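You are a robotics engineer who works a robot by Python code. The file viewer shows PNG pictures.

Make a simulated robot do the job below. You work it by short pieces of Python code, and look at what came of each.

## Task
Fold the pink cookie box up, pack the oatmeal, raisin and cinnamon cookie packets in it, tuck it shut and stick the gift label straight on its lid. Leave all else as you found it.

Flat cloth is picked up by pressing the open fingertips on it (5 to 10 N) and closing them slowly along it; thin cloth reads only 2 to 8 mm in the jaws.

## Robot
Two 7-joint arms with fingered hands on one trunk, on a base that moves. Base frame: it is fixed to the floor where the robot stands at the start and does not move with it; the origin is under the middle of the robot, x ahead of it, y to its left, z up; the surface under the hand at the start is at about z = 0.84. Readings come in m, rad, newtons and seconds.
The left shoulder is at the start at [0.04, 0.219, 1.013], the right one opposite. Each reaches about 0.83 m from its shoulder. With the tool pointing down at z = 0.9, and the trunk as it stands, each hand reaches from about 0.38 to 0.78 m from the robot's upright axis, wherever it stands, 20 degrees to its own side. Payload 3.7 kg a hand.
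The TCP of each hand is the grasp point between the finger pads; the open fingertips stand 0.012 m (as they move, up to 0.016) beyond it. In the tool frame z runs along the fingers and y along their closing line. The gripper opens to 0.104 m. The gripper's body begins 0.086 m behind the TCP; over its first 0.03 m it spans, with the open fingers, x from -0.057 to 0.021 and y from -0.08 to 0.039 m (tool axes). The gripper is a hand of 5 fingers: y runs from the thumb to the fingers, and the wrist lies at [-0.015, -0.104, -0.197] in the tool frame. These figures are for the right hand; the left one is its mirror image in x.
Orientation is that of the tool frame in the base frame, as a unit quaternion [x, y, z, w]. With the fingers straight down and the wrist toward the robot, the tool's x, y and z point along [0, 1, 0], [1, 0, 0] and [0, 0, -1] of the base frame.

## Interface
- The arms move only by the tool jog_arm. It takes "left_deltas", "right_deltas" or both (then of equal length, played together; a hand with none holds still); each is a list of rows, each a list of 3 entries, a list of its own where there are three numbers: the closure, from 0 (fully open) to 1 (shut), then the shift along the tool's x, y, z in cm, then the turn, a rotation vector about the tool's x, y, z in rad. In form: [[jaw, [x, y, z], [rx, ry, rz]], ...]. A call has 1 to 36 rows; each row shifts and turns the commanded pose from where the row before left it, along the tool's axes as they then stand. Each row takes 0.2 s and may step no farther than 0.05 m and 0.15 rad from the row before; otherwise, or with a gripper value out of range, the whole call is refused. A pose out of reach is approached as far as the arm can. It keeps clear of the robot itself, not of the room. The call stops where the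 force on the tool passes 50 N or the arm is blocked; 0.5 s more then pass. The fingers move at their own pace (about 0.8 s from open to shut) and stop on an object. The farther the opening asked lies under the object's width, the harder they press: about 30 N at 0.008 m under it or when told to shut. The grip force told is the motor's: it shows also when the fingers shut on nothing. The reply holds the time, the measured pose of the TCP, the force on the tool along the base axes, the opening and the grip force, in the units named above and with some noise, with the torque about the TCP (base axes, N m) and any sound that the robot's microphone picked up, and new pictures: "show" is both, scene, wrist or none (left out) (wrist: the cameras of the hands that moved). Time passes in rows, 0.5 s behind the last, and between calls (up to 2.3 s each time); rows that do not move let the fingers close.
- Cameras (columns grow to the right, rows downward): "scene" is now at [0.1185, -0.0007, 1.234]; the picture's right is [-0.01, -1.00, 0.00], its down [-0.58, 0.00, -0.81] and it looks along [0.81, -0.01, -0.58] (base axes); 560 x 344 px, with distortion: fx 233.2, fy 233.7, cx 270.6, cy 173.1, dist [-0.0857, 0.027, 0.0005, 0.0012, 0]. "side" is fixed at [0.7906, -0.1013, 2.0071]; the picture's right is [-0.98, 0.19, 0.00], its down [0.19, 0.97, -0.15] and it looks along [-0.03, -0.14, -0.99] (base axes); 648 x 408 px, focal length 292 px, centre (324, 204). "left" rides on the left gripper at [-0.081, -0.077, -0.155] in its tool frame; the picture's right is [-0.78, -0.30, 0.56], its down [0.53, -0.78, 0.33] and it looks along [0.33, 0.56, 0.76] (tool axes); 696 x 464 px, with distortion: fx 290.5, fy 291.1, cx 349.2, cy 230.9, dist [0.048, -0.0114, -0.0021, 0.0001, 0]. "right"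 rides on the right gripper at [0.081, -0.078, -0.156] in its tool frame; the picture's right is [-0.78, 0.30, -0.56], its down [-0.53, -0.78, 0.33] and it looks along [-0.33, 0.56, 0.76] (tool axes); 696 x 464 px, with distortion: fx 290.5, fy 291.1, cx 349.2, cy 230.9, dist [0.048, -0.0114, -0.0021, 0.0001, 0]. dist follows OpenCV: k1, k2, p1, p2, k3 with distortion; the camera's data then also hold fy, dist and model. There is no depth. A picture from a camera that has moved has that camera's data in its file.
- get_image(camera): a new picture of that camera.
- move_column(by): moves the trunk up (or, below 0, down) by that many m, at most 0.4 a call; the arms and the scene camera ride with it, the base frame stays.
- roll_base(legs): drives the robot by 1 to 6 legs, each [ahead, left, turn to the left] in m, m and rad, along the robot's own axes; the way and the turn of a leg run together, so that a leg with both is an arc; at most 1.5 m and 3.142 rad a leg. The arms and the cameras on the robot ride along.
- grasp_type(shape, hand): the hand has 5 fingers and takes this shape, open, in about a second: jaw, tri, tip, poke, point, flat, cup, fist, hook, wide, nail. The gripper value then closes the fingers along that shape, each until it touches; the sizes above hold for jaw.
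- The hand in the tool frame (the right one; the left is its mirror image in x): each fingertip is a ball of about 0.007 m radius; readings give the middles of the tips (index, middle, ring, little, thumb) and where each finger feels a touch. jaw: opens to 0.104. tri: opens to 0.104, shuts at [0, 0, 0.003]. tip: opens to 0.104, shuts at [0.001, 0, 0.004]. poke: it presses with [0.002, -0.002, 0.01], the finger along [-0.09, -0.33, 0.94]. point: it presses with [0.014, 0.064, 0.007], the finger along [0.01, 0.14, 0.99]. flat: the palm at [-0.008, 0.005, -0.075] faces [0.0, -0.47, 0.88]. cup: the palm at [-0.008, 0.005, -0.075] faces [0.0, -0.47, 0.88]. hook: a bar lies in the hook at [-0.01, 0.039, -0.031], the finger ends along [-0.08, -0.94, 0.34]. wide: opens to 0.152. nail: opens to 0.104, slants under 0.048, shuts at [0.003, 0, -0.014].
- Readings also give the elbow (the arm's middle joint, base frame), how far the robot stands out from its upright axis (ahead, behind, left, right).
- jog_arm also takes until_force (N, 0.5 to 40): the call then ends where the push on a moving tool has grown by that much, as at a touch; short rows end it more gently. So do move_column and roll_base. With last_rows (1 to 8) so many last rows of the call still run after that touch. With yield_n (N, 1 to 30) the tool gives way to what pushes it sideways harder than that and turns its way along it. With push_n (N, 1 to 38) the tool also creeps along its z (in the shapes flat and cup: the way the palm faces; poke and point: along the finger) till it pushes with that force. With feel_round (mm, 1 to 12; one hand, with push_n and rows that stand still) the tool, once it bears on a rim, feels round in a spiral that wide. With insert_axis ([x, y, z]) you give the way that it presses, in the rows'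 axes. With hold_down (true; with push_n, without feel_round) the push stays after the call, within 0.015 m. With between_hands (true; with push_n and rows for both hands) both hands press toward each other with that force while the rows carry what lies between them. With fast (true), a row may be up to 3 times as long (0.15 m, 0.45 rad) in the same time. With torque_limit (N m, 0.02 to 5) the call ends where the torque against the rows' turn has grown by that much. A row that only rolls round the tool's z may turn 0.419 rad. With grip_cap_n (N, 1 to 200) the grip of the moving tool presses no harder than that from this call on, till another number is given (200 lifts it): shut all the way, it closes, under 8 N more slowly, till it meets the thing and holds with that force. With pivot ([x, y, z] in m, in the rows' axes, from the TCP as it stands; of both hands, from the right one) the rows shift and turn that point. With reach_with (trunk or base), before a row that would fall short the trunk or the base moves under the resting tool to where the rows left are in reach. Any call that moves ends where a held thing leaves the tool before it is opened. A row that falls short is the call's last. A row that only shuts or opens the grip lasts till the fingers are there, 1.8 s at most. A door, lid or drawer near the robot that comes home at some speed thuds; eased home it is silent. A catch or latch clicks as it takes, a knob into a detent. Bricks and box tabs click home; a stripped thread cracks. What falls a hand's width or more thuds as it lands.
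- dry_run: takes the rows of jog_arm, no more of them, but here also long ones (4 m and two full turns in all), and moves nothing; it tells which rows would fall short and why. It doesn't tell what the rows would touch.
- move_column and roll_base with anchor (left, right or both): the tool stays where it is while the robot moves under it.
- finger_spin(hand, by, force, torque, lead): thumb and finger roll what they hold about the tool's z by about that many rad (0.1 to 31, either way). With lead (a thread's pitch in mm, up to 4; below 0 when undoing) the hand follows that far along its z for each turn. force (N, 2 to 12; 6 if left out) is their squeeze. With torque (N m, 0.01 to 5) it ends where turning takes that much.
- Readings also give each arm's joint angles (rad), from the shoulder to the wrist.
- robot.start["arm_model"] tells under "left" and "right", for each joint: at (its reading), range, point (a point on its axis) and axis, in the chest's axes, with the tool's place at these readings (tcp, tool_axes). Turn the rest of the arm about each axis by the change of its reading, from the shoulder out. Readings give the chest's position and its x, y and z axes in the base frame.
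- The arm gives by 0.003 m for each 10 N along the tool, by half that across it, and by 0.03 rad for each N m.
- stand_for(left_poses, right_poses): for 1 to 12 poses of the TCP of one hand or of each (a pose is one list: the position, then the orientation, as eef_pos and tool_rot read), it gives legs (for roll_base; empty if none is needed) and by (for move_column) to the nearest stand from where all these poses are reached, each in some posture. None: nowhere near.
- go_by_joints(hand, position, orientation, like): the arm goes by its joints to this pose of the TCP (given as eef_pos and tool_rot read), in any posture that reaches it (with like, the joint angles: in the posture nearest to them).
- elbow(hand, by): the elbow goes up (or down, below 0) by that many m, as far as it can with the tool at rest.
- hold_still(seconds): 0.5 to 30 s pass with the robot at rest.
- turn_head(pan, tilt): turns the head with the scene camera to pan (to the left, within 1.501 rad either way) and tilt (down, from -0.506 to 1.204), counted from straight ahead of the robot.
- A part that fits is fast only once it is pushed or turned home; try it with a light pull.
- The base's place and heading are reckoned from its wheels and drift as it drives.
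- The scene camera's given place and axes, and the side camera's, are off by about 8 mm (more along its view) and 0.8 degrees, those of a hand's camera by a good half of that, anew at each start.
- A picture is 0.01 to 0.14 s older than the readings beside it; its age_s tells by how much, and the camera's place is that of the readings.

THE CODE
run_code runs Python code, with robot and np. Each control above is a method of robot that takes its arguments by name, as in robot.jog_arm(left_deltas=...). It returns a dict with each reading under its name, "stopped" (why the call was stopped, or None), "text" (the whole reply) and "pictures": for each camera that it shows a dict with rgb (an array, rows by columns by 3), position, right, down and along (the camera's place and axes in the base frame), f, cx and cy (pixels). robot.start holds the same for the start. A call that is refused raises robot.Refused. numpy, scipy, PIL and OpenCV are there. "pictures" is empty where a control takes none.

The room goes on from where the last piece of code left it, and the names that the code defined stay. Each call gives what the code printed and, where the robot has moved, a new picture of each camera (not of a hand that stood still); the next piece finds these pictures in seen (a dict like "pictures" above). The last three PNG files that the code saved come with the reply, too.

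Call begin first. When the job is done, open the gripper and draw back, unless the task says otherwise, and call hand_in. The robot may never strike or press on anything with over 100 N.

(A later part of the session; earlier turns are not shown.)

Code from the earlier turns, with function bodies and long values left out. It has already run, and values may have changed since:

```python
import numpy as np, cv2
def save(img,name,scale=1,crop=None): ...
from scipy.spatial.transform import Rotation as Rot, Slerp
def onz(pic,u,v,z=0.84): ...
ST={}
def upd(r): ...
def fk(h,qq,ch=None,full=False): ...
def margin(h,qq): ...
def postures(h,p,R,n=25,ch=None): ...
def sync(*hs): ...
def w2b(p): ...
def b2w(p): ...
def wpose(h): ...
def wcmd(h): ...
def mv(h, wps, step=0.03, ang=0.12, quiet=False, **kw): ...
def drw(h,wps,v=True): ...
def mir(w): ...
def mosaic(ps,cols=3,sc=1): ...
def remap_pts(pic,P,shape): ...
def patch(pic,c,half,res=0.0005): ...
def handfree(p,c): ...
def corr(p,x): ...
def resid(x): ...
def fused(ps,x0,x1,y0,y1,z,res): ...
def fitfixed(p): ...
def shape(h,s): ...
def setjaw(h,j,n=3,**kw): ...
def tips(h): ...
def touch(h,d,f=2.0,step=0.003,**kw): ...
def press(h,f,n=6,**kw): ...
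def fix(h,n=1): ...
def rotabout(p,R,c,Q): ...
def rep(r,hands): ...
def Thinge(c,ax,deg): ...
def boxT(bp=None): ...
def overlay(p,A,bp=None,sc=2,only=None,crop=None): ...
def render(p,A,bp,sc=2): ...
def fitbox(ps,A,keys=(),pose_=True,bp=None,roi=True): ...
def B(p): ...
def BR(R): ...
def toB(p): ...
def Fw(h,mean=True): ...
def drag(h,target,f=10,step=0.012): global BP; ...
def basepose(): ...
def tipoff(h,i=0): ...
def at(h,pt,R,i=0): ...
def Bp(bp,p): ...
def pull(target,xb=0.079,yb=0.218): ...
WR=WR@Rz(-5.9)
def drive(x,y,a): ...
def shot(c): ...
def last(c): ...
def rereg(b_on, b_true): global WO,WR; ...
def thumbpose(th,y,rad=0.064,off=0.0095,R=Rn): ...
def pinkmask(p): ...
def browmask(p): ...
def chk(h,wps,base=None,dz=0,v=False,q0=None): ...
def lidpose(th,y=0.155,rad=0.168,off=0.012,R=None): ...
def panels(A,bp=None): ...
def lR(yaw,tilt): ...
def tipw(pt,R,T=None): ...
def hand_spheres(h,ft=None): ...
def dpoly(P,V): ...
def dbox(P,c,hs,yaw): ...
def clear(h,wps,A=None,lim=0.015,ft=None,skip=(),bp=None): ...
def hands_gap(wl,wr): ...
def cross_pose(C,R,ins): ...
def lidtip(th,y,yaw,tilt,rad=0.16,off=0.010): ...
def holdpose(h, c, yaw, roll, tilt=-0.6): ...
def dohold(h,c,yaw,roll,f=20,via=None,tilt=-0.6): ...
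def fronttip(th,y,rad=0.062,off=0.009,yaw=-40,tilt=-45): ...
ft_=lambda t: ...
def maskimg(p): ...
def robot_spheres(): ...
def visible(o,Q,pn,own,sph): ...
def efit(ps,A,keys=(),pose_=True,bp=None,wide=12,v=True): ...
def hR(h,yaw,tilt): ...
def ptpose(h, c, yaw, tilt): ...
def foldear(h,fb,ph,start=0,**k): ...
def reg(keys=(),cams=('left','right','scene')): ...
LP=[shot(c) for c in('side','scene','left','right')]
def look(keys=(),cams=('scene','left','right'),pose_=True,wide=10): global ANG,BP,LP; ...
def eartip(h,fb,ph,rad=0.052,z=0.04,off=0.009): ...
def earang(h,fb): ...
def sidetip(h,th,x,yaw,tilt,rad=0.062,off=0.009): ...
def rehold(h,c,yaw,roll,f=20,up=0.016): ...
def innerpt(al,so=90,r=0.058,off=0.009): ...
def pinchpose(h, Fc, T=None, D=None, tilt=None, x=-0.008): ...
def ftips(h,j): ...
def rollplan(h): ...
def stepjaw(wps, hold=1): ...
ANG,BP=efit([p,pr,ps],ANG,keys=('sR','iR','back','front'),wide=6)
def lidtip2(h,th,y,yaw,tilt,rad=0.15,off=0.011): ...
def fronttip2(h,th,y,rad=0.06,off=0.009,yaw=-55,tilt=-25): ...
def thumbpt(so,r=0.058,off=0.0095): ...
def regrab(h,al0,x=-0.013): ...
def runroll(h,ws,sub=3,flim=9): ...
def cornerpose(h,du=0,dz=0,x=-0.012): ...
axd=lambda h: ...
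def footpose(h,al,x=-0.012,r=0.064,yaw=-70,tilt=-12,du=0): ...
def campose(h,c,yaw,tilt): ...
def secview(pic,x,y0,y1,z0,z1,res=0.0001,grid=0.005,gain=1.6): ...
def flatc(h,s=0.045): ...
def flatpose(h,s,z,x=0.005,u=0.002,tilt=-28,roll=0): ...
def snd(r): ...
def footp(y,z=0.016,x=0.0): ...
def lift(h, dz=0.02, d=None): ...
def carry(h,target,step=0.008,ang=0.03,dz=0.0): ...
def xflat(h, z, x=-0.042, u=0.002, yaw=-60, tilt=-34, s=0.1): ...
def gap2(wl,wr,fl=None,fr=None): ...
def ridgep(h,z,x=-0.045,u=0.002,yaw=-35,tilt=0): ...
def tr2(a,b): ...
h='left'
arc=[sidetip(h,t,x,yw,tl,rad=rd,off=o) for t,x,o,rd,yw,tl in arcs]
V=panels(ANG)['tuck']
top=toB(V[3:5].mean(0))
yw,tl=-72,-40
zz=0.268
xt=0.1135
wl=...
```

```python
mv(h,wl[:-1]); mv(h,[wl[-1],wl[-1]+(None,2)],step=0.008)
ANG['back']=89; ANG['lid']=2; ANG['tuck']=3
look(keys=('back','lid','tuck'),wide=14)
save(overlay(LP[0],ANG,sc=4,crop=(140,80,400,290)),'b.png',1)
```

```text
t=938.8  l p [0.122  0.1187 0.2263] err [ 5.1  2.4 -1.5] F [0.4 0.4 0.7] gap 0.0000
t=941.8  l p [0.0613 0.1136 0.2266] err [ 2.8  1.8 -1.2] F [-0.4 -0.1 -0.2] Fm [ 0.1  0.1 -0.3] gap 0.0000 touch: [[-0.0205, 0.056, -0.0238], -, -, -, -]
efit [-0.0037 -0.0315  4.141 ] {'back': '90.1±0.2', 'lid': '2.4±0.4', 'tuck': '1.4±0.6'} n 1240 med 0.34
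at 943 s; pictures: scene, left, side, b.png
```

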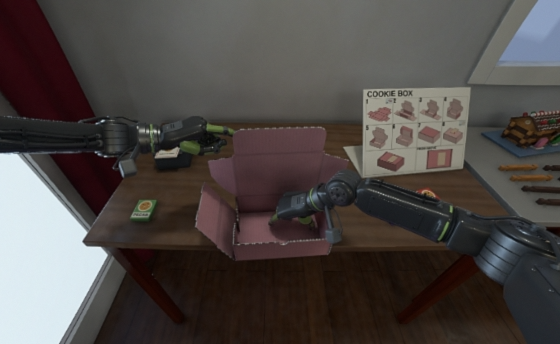

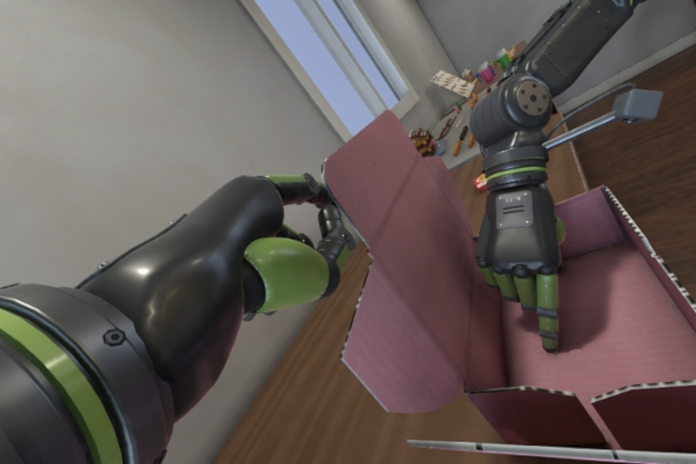

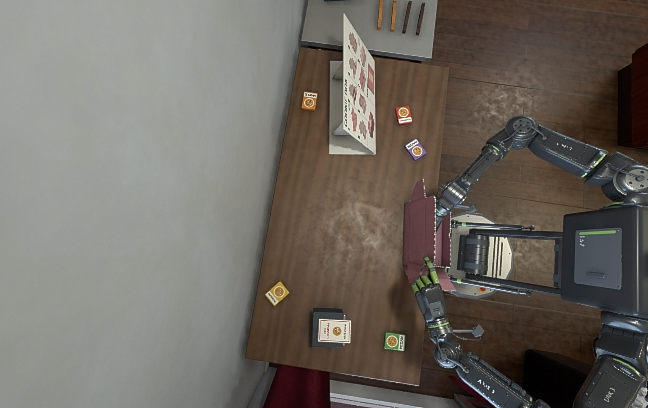

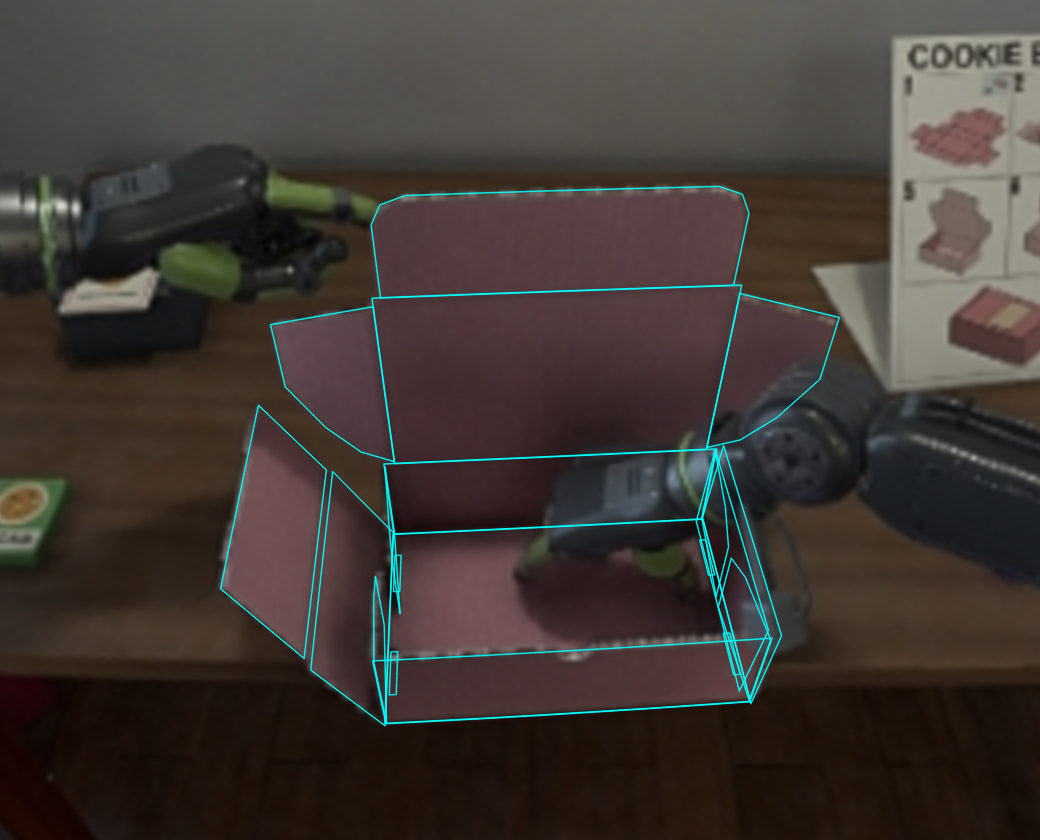

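```python
mv(h,[ptpose(h,(0.095,0.092,zz),yw,tl),ptpose(h,(0.10,0.16,zz+0.005),yw,tl),ptpose(h,(0.0,0.26,0.25),-85,-45)],step=0.02)
shape(h,'jaw')
look(keys=('back','lid','tuck','sL','front','dL'),wide=10)
RP=rollplan(h); ws=[w for k,w in RP]
print(chk(h,ws))
for (so,al),w in RP:
    A=dict(ANG); A['sL']=so; A['iL']=al
    print(so,al,round(w[2],2),gap2(w,wpose('right'),ftips(h,w[2])),end=' '); clear(h,[w],A,lim=0.012,ft=ftips(h,w[2]))
```

```text
t=947.6  l p [-0.0144  0.2731  0.2057] err [ 1.4  0.4 -0.1] F [-0.3 -0.4 -0.8] gap 0.0000
efit [-0.0037 -0.0292  4.2472] {'back': '91.0±0.3', 'lid': '1.5±0.5', 'tuck': '0.3±0.6', 'sL': '63.3±0.1', 'front': '87.2±0.1', 'dL': '-15.1±0.3'} n 1203 med 0.22
X0.098/0.03(j1) X0.044/0.03(j2) X0.038/0.03(j2) X0.035/0.03(j2) X0.035/0.03(j2) X0.036/0.03(j2) X0.039/0.03(j2) X0.045/0.03(j2) X0.050/0.03(j2) X0.047/0.03(j2) X0.042/0.03(j2) X0.037/0.03(j2) X0.038/0.03(j2) X0.043/0.03(j2) X0.049/0.03(j2) X0.056/0.03(j2) X0.061/0.03(j2) X0.062/0.03(j2)
50 0 0.33 181mm middle/index l clear: iL -1mm index@0
60 0 0.33 168mm middle/index l clear: iL 1mm middle@0
70 0 0.33 153mm middle/index l clear: iL 1mm middle@0
80 0 0.33 135mm middle/index l clear: iL 0mm middle@0
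88 0 0.33 119mm middle/palm l clear: iL 0mm middle@0
90 5 0.33 110mm middle/palm l clear: iL -0mm middle@0
90 20 0.33 94mm middle/palm l clear: iL -1mm middle@0
90 35 0.33 78mm middle/palm l clear: iL -1mm middle@0
90 50 0.31 62mm middle/palm l clear: eFL 5mm thumb@0, sL 8mm thumb@0, iL -1mm middle@0
90 62 0.32 51mm middle/palm l clear: eFL 1mm thumb@0, sL 4mm thumb@0, iL -1mm middle@0
90 75 0.34 39mm middle/index l clear: eFL -1mm thumb@0, sL 2mm thumb@0, iL -2mm middle@0
90 90 0.37 28mm middle/index l clear: eFL -2mm thumb@0, sL 1mm thumb@0, iL -2mm middle@0
90 105 0.4 21mm middle/index l clear: eFL -2mm thumb@0, sL 1mm thumb@0, iL -2mm middle@0
90 120 0.46 17mm ring/index l clear: eFL -2mm thumb@0, sL 1mm thumb@0, iL -1mm middle@0
90 135 0.53 19mm ring/index l clear: eFL -2mm thumb@0, sL 1mm thumb@0, iL -1mm middle@0
90 150 0.63 19mm ring/index l clear: eFL -2mm thumb@0, sL 1mm thumb@0, iL -1mm middle@0
90 165 0.75 21mm ring/index l clear: eFL -2mm thumb@0, sL 1mm thumb@0, iL -1mm middle@0
90 178 0.88 31mm ring/index l clear: base 11mm middle@0, eFL -2mm thumb@0, eBL 2mm middle@0, sL 1mm thumb@0, iL -0mm middle@0
at 949 s; pictures: scene, left, side
```

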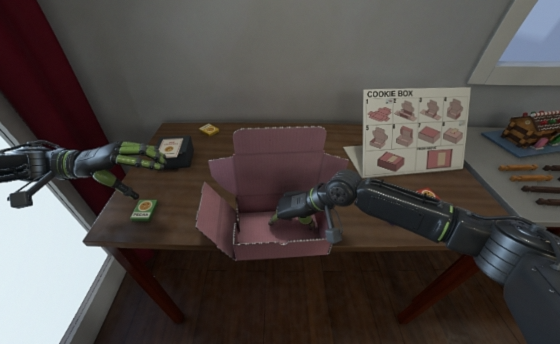

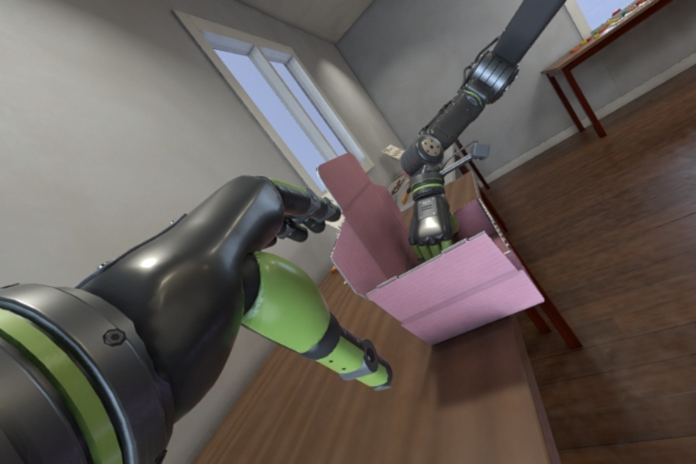

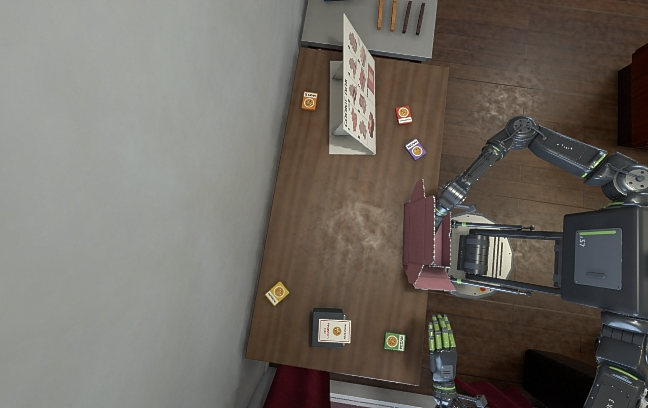

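```python
print(ST['left_joint angles'], b2w(ST['left_elbow']), wpose('left')[0]); print(margin('left',np.array(ST['left_joint angles'])))
print(chk(h,[wpose('left')]+ws[1:3],v=True))
drw(h,ws[1:])
s=shot('side'); save(s['rgb'],'a.png',3,(330,250,648,408))
```

```text
[-1.073, 2.171, 0.401, 1.29, 0.524, 1.375, 0.998] [-0.2825  0.4646  0.4242] [-0.0142  0.2727  0.2058]
[0.0789 0.3946 2.1646 1.2233 2.3383 0.6321 2.004 ]
[-1.05  2.23  0.3   1.28  0.61  1.41  0.95] elbow [-0.27  0.46  0.44] wrist [-0.03  0.49  0.27]
[-1.12  2.54 -0.01  1.54  1.02  1.41  0.46] elbow [-0.21  0.39  0.45] wrist [-0.06  0.41  0.2 ]
[-1.12  2.54  0.05  1.55  1.02  1.37  0.48] elbow [-0.21  0.39  0.45] wrist [-0.06  0.39  0.2 ]
0.10(j1) X0.044/0.03(j2) X0.038/0.03(j2)
left left hand would fall short: row 1, 2, 3, 4, 5, 6, 7, 8, 9, 10, 11, 12, 13, 14, 15, 16, 17 (row 1: joint 1, 2 at its end (1 is at the shoulder); short by 0.077 m and 0.07 rad; another posture of the arm reaches the last pose; with reach_with the robot looks for a place from which the rows are in reach)
at 952 s; pictures: scene, side, a.png
```

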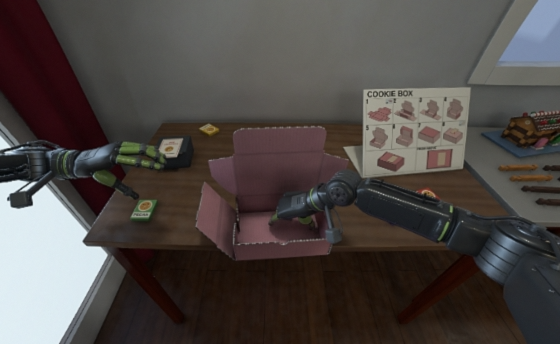

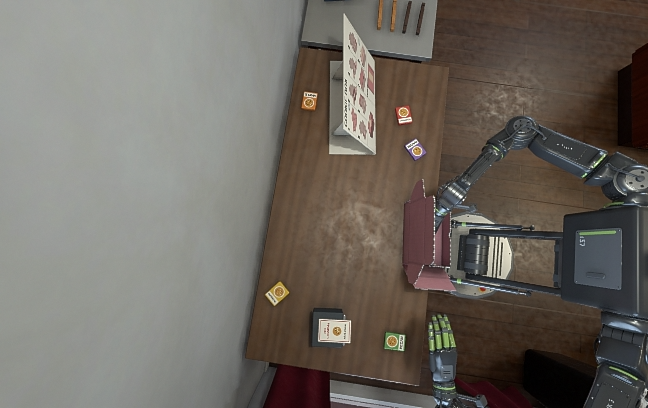

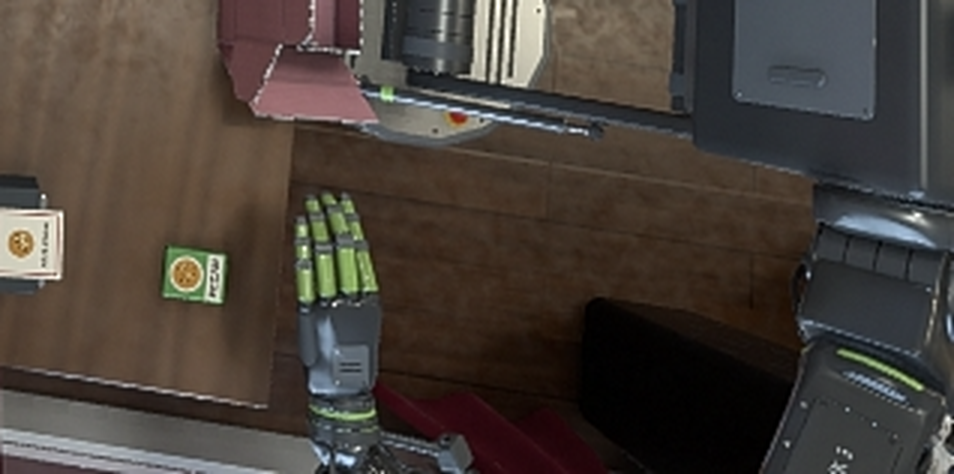

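```python
for uv in((456,379),(490,383),(530,403),(330,395),(420,407),(527,351)): print(uv,onz(s,*uv,-0.84).round(2))
print([ (j['range']) for j in robot.start['arm_model']['left']['joints']] if 'joints' in robot.start['arm_model']['left'] else robot.start['arm_model']['left'])
```

```text
(456, 379) [-0.58  0.78 -0.84]
(490, 383) [-0.8   0.77 -0.84]
(530, 403) [-1.05  0.85 -0.84]
(330, 395) [ 0.2   0.99 -0.84]
(420, 407) [-0.37  0.98 -0.84]
(527, 351) [-1.02  0.55 -0.84]
{'at': [1.81322, 0.66741, -0.87755, 1.66138, 1.26606, -2.01167, 0.81437], 'range': [[-1.15192, 2.96706], [-0.40143, 2.56563], [-2.56563, 2.56563], [0.03491, 2.51327], [-2.86234, 2.86234], [-2.00713, 2.00713], [-3.00197, 3.00197]], 'point': [[0.0382, 0.1506, 0.0007], [0.0382, 0.2192, 0.0007], [0.1107, 0.2781, 0.0187], [0.2861, 0.4034, 0.0756], [0.324, 0.353, 0.1477], [0.3713, 0.2221, 0.2901], [0.4045, 0.2221, 0.2462]], 'axis': [[0.0, -1.0, 0.0], [-0.2418, 0.0, 0.9703], [-0.7622, -0.6189, -0.1899], [0.5697, -0.5019, -0.6507], [-0.2373, 0.6576, -0.715], [-0.5797, -0.6865, -0.4391], [-0.6038, 0.0, 0.7972]], 'slides': [False, False, False, False, False, False, False], 'tcp': [0.4762, 0.2071, 0.0931], 'tool_axes': [[-0.0002, 1.0, -0.0001], [1.0, 0.0002, 0.0025], [0.0025, -0.0001, -1.0]], '_p': array([[0.0382, 0.1506, 0.0007],
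       [0.0382, 0.2192, 0.0007],
       [0.1107, 0.2781, 0.0187],
       [0.2861, 0.4034, 0.0756],
       [0.324 , 0.353 , 0.1477],
       [0.3713, 0.2221, 0.2901],
       [0.4045, 0.2221, 0.2462]]), '_a': array([[ 0.    , -1.    ,  0.    ],
       [-0.2418,  0.    ,  0.9703],
       [-0.7622, -0.6189, -0.1899],
       [ 0.5697, -0.5019, -0.6507],
       [-0.2373,  0.6576, -0.715 ],
       [-0.5797, -0.6865, -0.4391],
       [-0.6038,  0.    ,  0.7972]]), '_R': array([[-0.0002,  1.    ,  0.0025],
       [ 1.    ,  0.0002, -0.0001],
       [-0.0001,  0.0025, -1.    ]])}
at 952 s; pictures: none, as the robot has not moved
```

```python
q0=np.array(ST['left_joint angles'])
def jline(h,qa,qb,n=11):
    out=[]
    for t in np.linspace(0,1,n):
        p,R,pts,_=fk(h,qa+(qb-qa)*t,None,True); out.append((b2w(p),WR.T@R,b2w(pts[3]),b2w(pts[5])))
    return out
for tgt in [(wpose('left')[0]+[-0.03,0.03,0.08],wpose('left')[1]),(np.array([-0.06,0.30,0.27]),hR('left',-60,-40))]:
    for qq in postures('left',w2b(tgt[0]),WR@tgt[1],n=30):
        L=jline('left',q0,qq); P=np.array([l[0] for l in L]); Wp=np.array([l[3] for l in L])
        print(qq.round(2),'m%.2f'%margin('left',qq).min(),'tool',P.min(0).round(2),P.max(0).round(2),'wrist ymax %.2f'%Wp[:,1].max(),'elbow',L[-1][2].round(2))
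    print()
```

```text
[ 0.69  0.88  0.02  1.36  2.23 -1.68 -1.02] m0.33 tool [-0.04  0.27  0.19] [0.1  0.67 0.34] wrist ymax 0.62 elbow [-0.31  0.45  0.21]
[-0.7   2.25 -0.    1.36 -2.48 -1.52 -2.12] m0.31 tool [-0.04  0.27  0.1 ] [0.17 0.51 0.33] wrist ymax 0.52 elbow [-0.31  0.45  0.49]
[ 1.23  1.3  -1.14  1.36 -0.27  1.38  1.69] m0.62 tool [-0.09  0.27  0.21] [-0.01  0.43  0.29] wrist ymax 0.63 elbow [-0.36  0.51  0.33]
[-0.74  2.07  0.28  1.36  0.41  1.42  1.19] m0.41 tool [-0.04  0.27  0.21] [-0.01  0.3   0.29] wrist ymax 0.52 elbow [-0.34  0.48  0.45]

[ 1.29  1.59 -1.29  1.79 -0.3   0.87  1.77] m0.72 tool [-0.09  0.27  0.21] [-0.01  0.4   0.27] wrist ymax 0.58 elbow [-0.44  0.53  0.35]
[ 0.3   0.9   0.34  1.79  1.99 -1.37 -0.76] m0.64 tool [-0.06  0.27  0.21] [0.1  0.56 0.32] wrist ymax 0.56 elbow [-0.38  0.46  0.17]
[ 2.4   0.27  2.38  1.79 -1.68 -1.77 -2.58] m0.19 tool [-0.7   0.27  0.02] [0.06 0.81 0.82] wrist ymax 0.66 elbow [-0.24  0.31  0.57]
[-0.27  2.22 -0.33  1.79 -2.39 -1.04 -2.22] m0.35 tool [-0.06  0.27  0.11] [0.11 0.47 0.28] wrist ymax 0.49 elbow [-0.39  0.47  0.53]
[2.41 0.27 2.38 1.79 1.45 1.76 0.56] m0.18 tool [-0.7   0.27  0.06] [-0.01  0.54  0.73] wrist ymax 0.65 elbow [-0.24  0.31  0.57]
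[ 1.7   1.59 -1.7   1.79  2.83 -0.87 -1.36] m0.03 tool [-0.06  0.27  0.21] [0.08 0.63 0.36] wrist ymax 0.59 elbow [-0.44  0.53  0.35]
[ 0.67  1.6  -0.69  1.79 -0.26  0.86  1.74] m0.72 tool [-0.07  0.27  0.21] [-0.01  0.37  0.27] wrist ymax 0.55 elbow [-0.44  0.53  0.36]
[-0.2   1.49  0.27  1.79 -0.43  0.9   1.88] m0.72 tool [-0.07  0.27  0.21] [-0.01  0.32  0.27] wrist ymax 0.52 elbow [-0.44  0.53  0.33]
[-0.07  1.88 -0.2   1.79  0.23  0.85  1.34] m0.69 tool [-0.06  0.27  0.21] [-0.01  0.31  0.27] wrist ymax 0.50 elbow [-0.43  0.51  0.44]
[ 0.29  1.63 -0.34  1.79 -0.21  0.85  1.7 ] m0.72 tool [-0.06  0.27  0.21] [-0.01  0.34  0.27] wrist ymax 0.53 elbow [-0.44  0.53  0.37]
at 952 s; pictures: none, as the robot has not moved
```

```python
def gbj(h,w,like):
    r=upd(robot.go_by_joints(hand=h,position=[float(a) for a in w2b(w[0])],orientation=[float(a) for a in Rot.from_matrix(WR@w[1]).as_quat()],like=[float(a) for a in like]))
    sync(h); rep(r,(h,)); print(ST[h+'_joint angles']); return r
tgt=(wpose('left')[0]+[-0.03,0.03,0.08],wpose('left')[1])
r=gbj('left',tgt,[1.2,1.2,-1.0,1.36,-0.4,1.38,1.7])
print(Fw('right'))
w0=pinchpose(h,innerpt(0,55,off=0.035),D=0.085,tilt=-50)
print(chk(h,[w0]+ws[1:],v=False)); drw(h,[w0]+ws[1:])
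```

```text
t=958.3  l p [-0.0445  0.3031  0.2851] F [-0.4 -0.1  0.3] gap 0.1015
[1.143, 1.285, -0.99, 1.365, -0.314, 1.395, 1.742]
[ 0.2155  0.603  21.5   ]
0.63(j6) 0.75(j6) 0.82(j6) 0.89(j6) 0.94(j6) 0.97(j6) 1.01(j6) 1.04(j6) 1.07(j6) 1.04(j4) 1.00(j4) 0.96(j4) 0.94(j4) 0.76(j7) 0.64(j7) 0.55(j7) 0.51(j7) 0.51(j7)
left every row is in reach
at 959 s; pictures: scene, left, side
```

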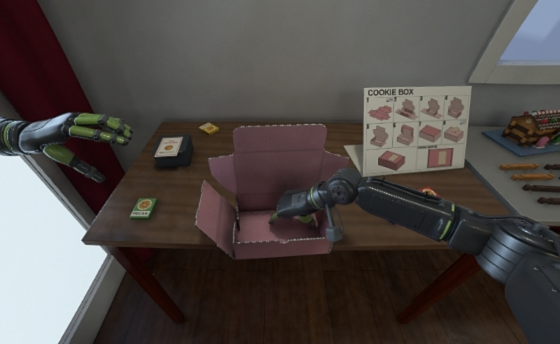

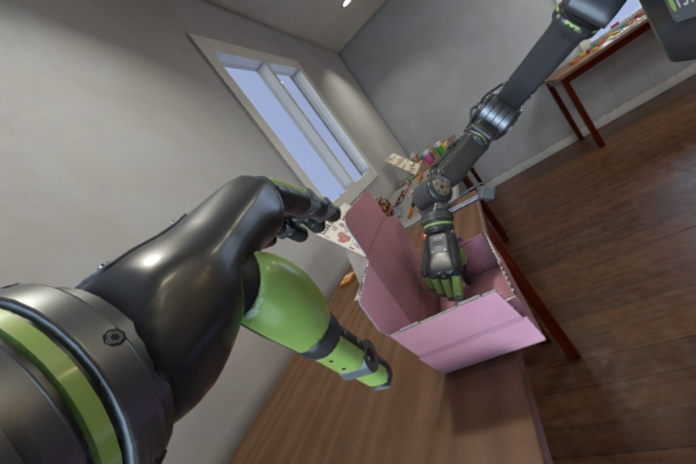

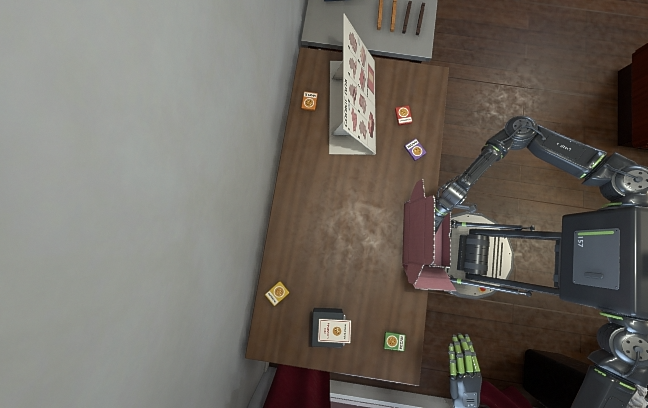

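```python
look(keys=('back','lid','front','sL'))
RP=rollplan(h); ws=[w for k,w in RP]; w0=pinchpose(h,innerpt(0,58,off=0.035),D=0.085,tilt=-50)
clear(h,[w0],ft=ftips(h,w0[2]),lim=0.03)
mv(h,[(w0[0]+[0,0.03,0.06],w0[1],w0[2]),w0,w0+(3,)]); fix(h)
r=runroll(h,ws[1:12]); print(snd(r))
ANG['sL']=89; ANG['iL']=90
look(keys=('sL','iL','back','lid','front'),wide=10)
save(overlay(LP[0],ANG,sc=4,crop=(140,80,400,290)),'b.png',1)
```

```text
efit [-0.0034 -0.0289  4.314 ] {'back': '90.8±0.2', 'lid': '1.4±0.3', 'front': '88.9±0.1', 'sL': '63.4±0.1'} n 1273 med 0.21
l clear: ok
t=966.3  l p [-0.0306  0.2248  0.0736] err [-0.1  1.3 -0.3] F [0.9 0.3 0.2] Fm [-0.  -0.2 -0.2] gap 0.0700
t=968.8  l p [-0.0298  0.1969  0.0905] err [-1.4 -0.4 -0.1] F [0.4 0.  0.5] Fm [ 0.1  0.  -0.1] gap 0.0700
t=970.2  l p [-0.0274  0.1742  0.1019] err [-0.6 -1.1 -0.7] F [-0.5  0.5  0.3] Fm [0.  0.  0.1] gap 0.0700
t=971.4  l p [-0.0259  0.1499  0.1118] err [-0.9 -1.6  1.2] F [-0.6  0.3  0.4] Fm [-0.1  0.3 -0.1] gap 0.0700
t=972.6  l p [-0.0245  0.1283  0.1146] err [-1.  -3.4  0.6] F [-0.2 -0.1  0.1] Fm [-0.2  0.1 -0.1] gap 0.0690 touch: [[-0.0098, 0.0446, 0.0116], -, -, -, -]
t=974.2  l p [-0.0216  0.1201  0.1169] err [ 1.1 -1.3  2. ] F [0.2 0.6 1. ] Fm [0.3 2.6 0.4] gap 0.0687 touch: [[-0.0102, 0.0439, 0.0114], -, -, -, -]
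t=975.8  l p [-0.0232  0.108   0.1166] err [-1.6  2.8  2.8] F [-2.3 14.7  3.5] Fm [-2.2 12.8  3.9] gap 0.0687 touch: [[-0.0069, 0.0438, 0.0111], [0.0121, 0.0433, 0.01], -, -, -]
[]
efit [-0.0013 -0.0389  5.3455] {'sL': '87.8±0.3', 'iL': '80.4±0.6', 'back': '89.6±0.4', 'lid': '3.4±0.6', 'front': '88.9±0.1'} n 896 med 0.27
at 977 s; pictures: scene, left, side, b.png
```

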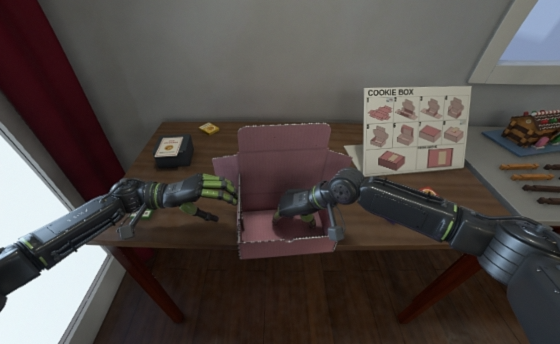

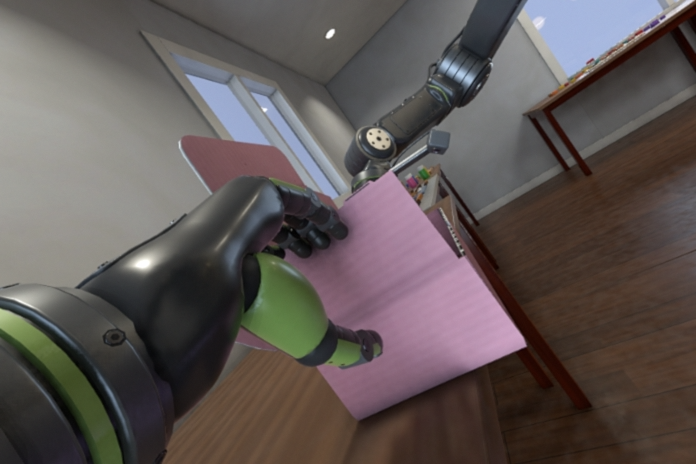

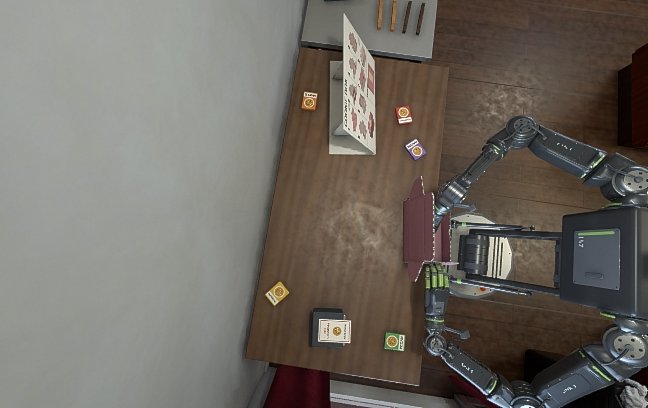

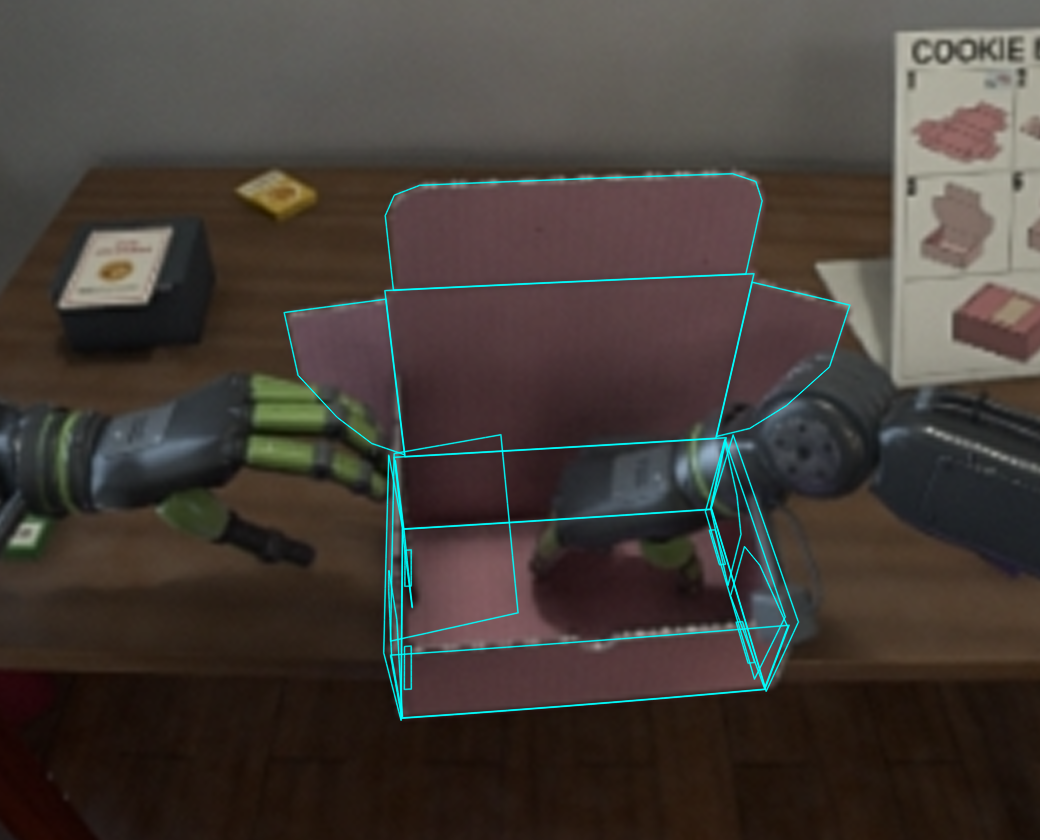

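```python
ANG['iL']=5
pr=shot('right'); save(pr['rgb'],'a.png',3,(330,0,696,240))
sync(h); p,R=wcmd(h)
mv(h,[(p+BR(np.eye(3))@[0,0.014,0],R,None,3)]); sync(h)
w0=pinchpose(h,innerpt(0,60,off=0.03),D=0.085,tilt=-50)
mv(h,[pinchpose(h,innerpt(0,78,off=0.014),D=0.085,tilt=-50),w0],step=0.015)
ANG['sL']=63; ANG['iL']=0
look(keys=('sL','iL','back','lid','front','dL'),wide=10)
```

```text
t=980.4  l p [-0.0228  0.1157  0.1133] err [ 1.6 -6.2 -3.3] F [-0.2  0.2  0.7] gap 0.0714 touch: [[-0.0086, 0.0521, 0.0105], -, -, -, -]
t=982.6  l p [-0.0328  0.2071  0.0822] err [-0.7  2.2  2.1] F [ 0.8 -0.7  1.2] gap 0.0709
efit [-0.0017 -0.0407  5.3531] {'sL': '66.9±0.3', 'iL': '2.9±0.7', 'back': '91.3±0.3', 'lid': '1.0±0.4', 'front': '90.9±0.1', 'dL': '-14.5±0.3'} n 1073 med 0.21
at 983 s; pictures: scene, left, side, a.png
```

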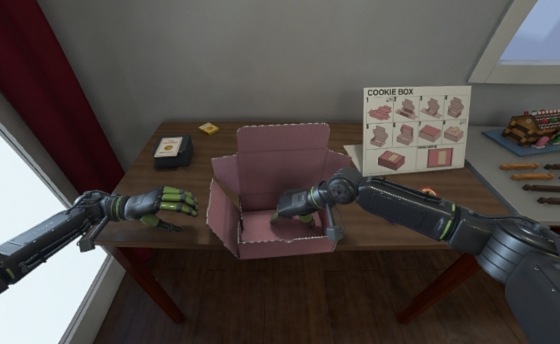

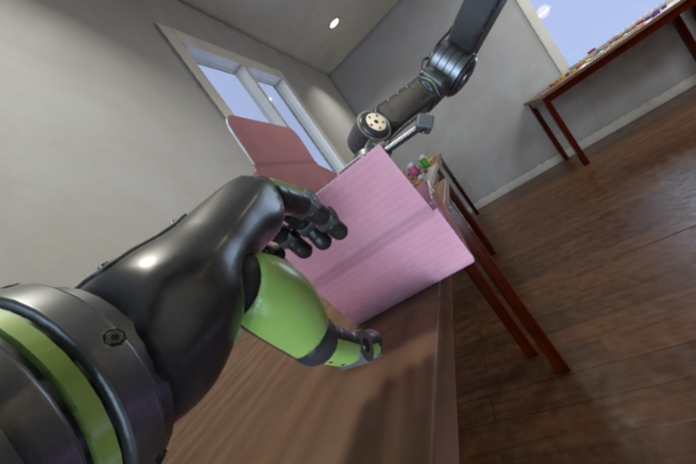

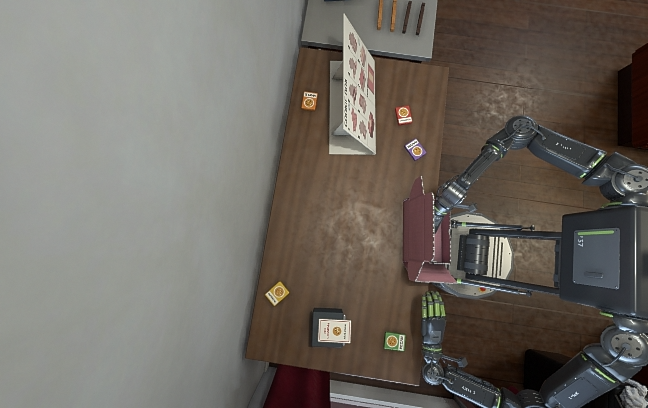

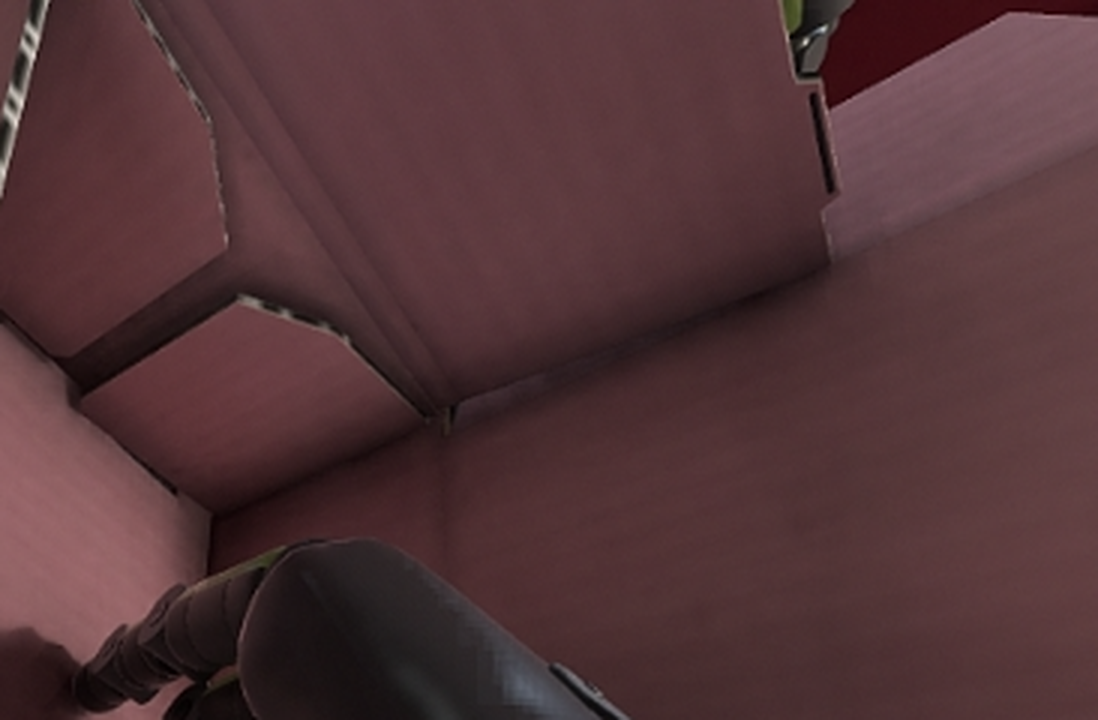

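```python
def tcp_pose(h,c,yaw,tilt,j=1.0):
    c=np.array(c,float)*([1,1,1] if h=='left' else [1,-1,1]); return (B(c),BR(hR(h,yaw,tilt)),j)
wl=[tcp_pose(h,(-0.02,0.24,0.15),-80,-50),tcp_pose(h,(-0.01,0.20,0.215),-55,-52),tcp_pose(h,(0.02,0.10,0.245),-35,-55),tcp_pose(h,(0.045,0.075,0.245),-35,-55),tcp_pose(h,(0.078,0.075,0.245),-35,-55)]
print(chk(h,wl,v=True)); drw(h,wl); clear(h,wl[:-1],ft=ftips(h,1),lim=0.025); print([gap2(w,wpose('right'),ftips(h,1)) for w in wl]); clear(h,wl[-1:],ft=ftips(h,1),lim=0.025)
```

```text
[ 0.74  1.2  -0.99  1.63 -0.21  0.93  1.37] elbow [-0.36  0.5   0.26] wrist [-0.09  0.41  0.2 ]
[ 0.61  1.33 -0.83  2.11  0.07  0.16  1.22] elbow [-0.39  0.51  0.28] wrist [-0.16  0.33  0.25]
[ 0.68  0.82 -0.83  2.28 -0.05 -0.7   1.05] elbow [-0.3   0.43  0.18] wrist [-0.18  0.18  0.27]
[ 0.73  0.71 -0.85  2.17 -0.03 -0.7   0.99] elbow [-0.28  0.4   0.17] wrist [-0.15  0.16  0.27]
[ 0.77  0.68 -0.84  2.04  0.02 -0.62  0.94] elbow [-0.27  0.39  0.17] wrist [-0.12  0.16  0.27]
0.89(j4) 0.40(j4) 0.24(j4) 0.35(j4) 0.47(j4)
left every row is in reach
l clear: tuck -5mm ring@3, lid 15mm middle@3
['208mm index/index', '197mm index/palm', '143mm thumb/palm', '128mm thumb/palm', '133mm thumb/palm']
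l clear: lid 2mm thumb@0, tuck -9mm thumb@0, dL 23mm thumb@0
at 986 s; pictures: scene, side
```

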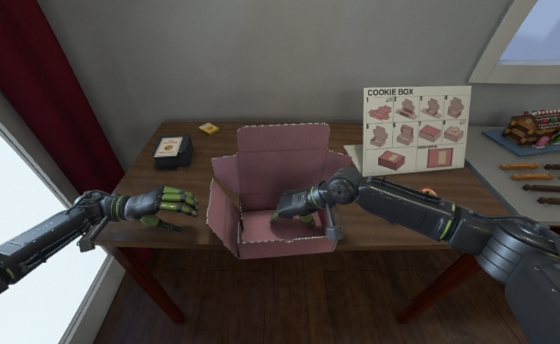

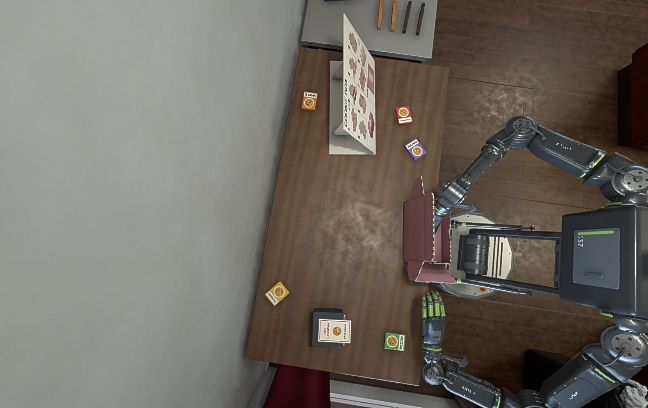

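```python
mv(h,wl[:3]); e=tcp_pose(h,(0.066,0.075,0.245),-35,-55)
mv(h,[tcp_pose(h,(0.03,0.075,0.245),-35,-55),e,e+(2,)],step=0.008)
mv(h,[wl[2]],step=0.015)
ANG['back']=87; ANG['lid']=0
look(keys=('sL','back','lid','front','dL','tuck'),wide=10); print(ST['left_joint angles'])
```

```text
t=990.2  l p [0.0096 0.059  0.2462] err [ 0.7 -1.7  1.2] F [0.4 0.4 0.9] gap 0.0000 grip 29.8
t=993.0  l p [0.0587 0.0412 0.2467] err [1.6 1.1 1.7] F [ 0.  -0.1 -0.3] Fm [ 0.1  0.1 -0.6] gap 0.0000 grip 29.7
t=994.4  l p [0.0098 0.0613 0.2474] err [0.9 0.6 2.4] F [ 0.4  0.3 -0.2] gap 0.0000 grip 30.6
efit [-0.0014 -0.0411  5.5549] {'sL': '66.9±0.1', 'back': '84.8±0.4', 'lid': '2.2±0.7', 'front': '90.8±0.2', 'dL': '-10.3±0.5', 'tuck': '-2.6±1.2'} n 820 med 0.25
[0.709, 0.846, -0.857, 2.283, -0.059, -0.702, 1.091]
at 995 s; pictures: scene, left, side
```

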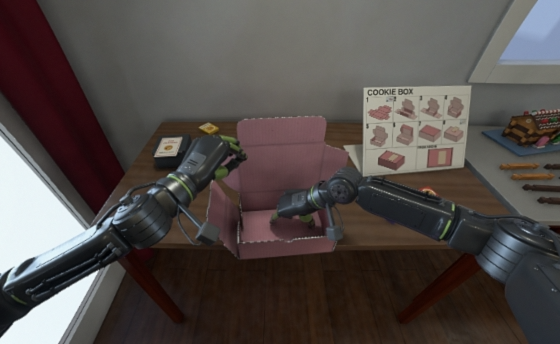

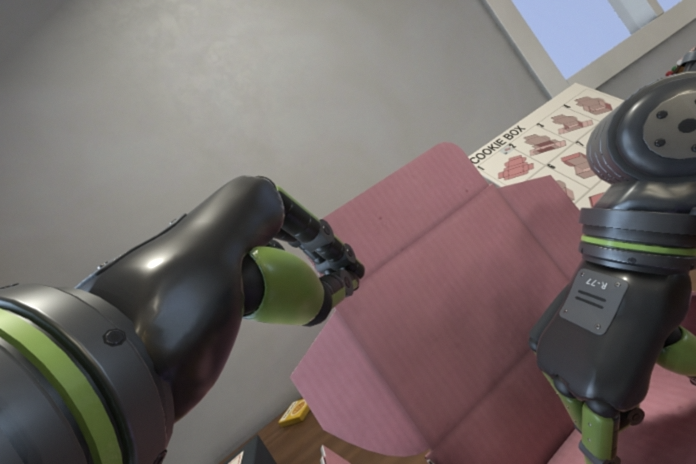

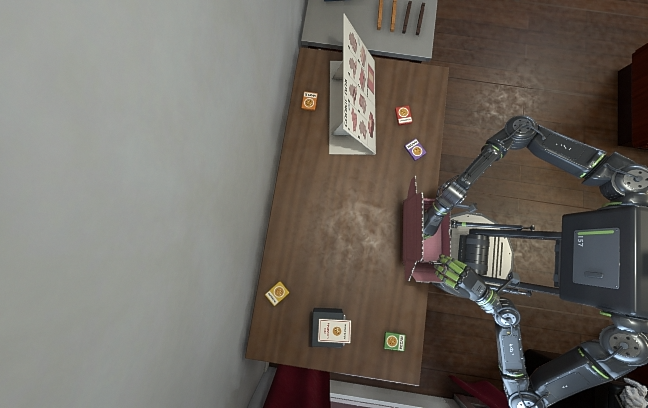

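```python
RP=rollplan(h); ws=[w for k,w in RP]; w0=pinchpose(h,innerpt(0,60,off=0.03),D=0.085,tilt=-50)
mv(h,[wl[1],wl[0],(w0[0]+[0,0.02,0.02],w0[1],1.0),w0+(5,)]); fix(h); print(ST['left_joint angles'])
r=runroll(h,ws[2:12],flim=7); print(snd(r))
ANG['sL']=89; ANG['iL']=90
look(keys=('sL','iL','back','lid','front'),wide=10)
save(overlay(LP[0],ANG,sc=4,crop=(140,80,400,290)),'b.png',1)
```

```text
t=1000.6  l p [-0.0335  0.2031  0.0832] err [-0.3  0.6  3.1] F [-0.4 -0.   0.3] gap 0.0696
[0.787, 0.993, -1.087, 1.262, -0.283, 1.25, 1.265]
t=1003.1  l p [-0.0309  0.1629  0.101 ] err [-1.7  0.4 -1.6] F [ 0.6 -0.1 -0.6] Fm [-0.1 -0.  -0.1] gap 0.0710
t=1004.8  l p [-0.0277  0.1384  0.1085] err [-0.7 -0.3 -2.1] F [0.5 0.4 0. ] Fm [-0.1 -0.1 -0.1] gap 0.0709 touch: [[-0.01, 0.0458, 0.0119], -, -, -, -]
t=1006.4  l p [-0.0241  0.12    0.1137] err [ 1.   1.  -0.3] F [ 0.3  0.9 -0.6] Fm [-0.   0.2 -0. ] gap 0.0706 touch: [[-0.0099, 0.0448, 0.0122], -, -, -, -]
t=1008.0  l p [-0.0246  0.111   0.1136] err [-0.6  2.4 -1.3] F [0.7 0.  0.4] Fm [0.2 0.5 0.5] gap 0.0689 touch: [[-0.0106, 0.0445, 0.0106], -, -, -, -]
t=1009.4  l p [-0.023   0.0937  0.1122] err [-0.5  1.2 -1.6] F [ 0.4  1.5 -0.8] Fm [ 0.2  1.3 -0. ] gap 0.0690 touch: [[-0.0103, 0.0435, 0.0108], -, -, -, -]
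t=1010.9  l p [-0.0208  0.0785  0.1094] err [0.2 1.3 0.7] F [-0.3  1.7  0.7] Fm [-0.6  1.7  0.7] gap 0.0705 touch: [-, [0.0083, 0.0415, 0.0126], -, -, -]
t=1012.2  l p [-0.0207  0.0656  0.0993] err [-0.9  0.6 -1. ] F [0.1 1.7 0.4] Fm [-0.2  1.8  0.7] gap 0.0709 touch: [-, [0.0099, 0.0422, 0.0126], -, -, -]
t=1013.7  l p [-0.0194  0.0584  0.094 ] err [-0.3  0.   0.2] F [0.4 0.9 1. ] Fm [0.4 1.5 1.4] gap 0.0712 touch: [-, [0.0104, 0.0435, 0.0116], -, -, -]
t=1015.2  l p [-0.019   0.0545  0.0872] err [-0.3  1.   0.1] F [-1.3  1.3  1.7] Fm [0.  1.1 2. ] gap 0.0710 touch: [-, [0.0092, 0.0422, 0.012], -, -, [0.0003, -0.038, 0.0071]]
t=1016.8  l p [-0.0179  0.0513  0.0794] err [0.4 1.1 0.7] F [-0.5  3.1  2.7] Fm [-0.5  4.   2.8] gap 0.0639 grip 1.2 touch: [-, [0.0108, 0.0406, 0.0122], -, -, [0.0003, -0.0343, 0.0062]]
[]
efit [-0.0016 -0.0387  5.472 ] {'sL': '90.6±0.3', 'iL': '88.5±0.5', 'back': '83.7±0.5', 'lid': '3.8±0.7', 'front': '90.9±0.1'} n 920 med 0.23
at 1018 s; pictures: scene, left, side, b.png
```

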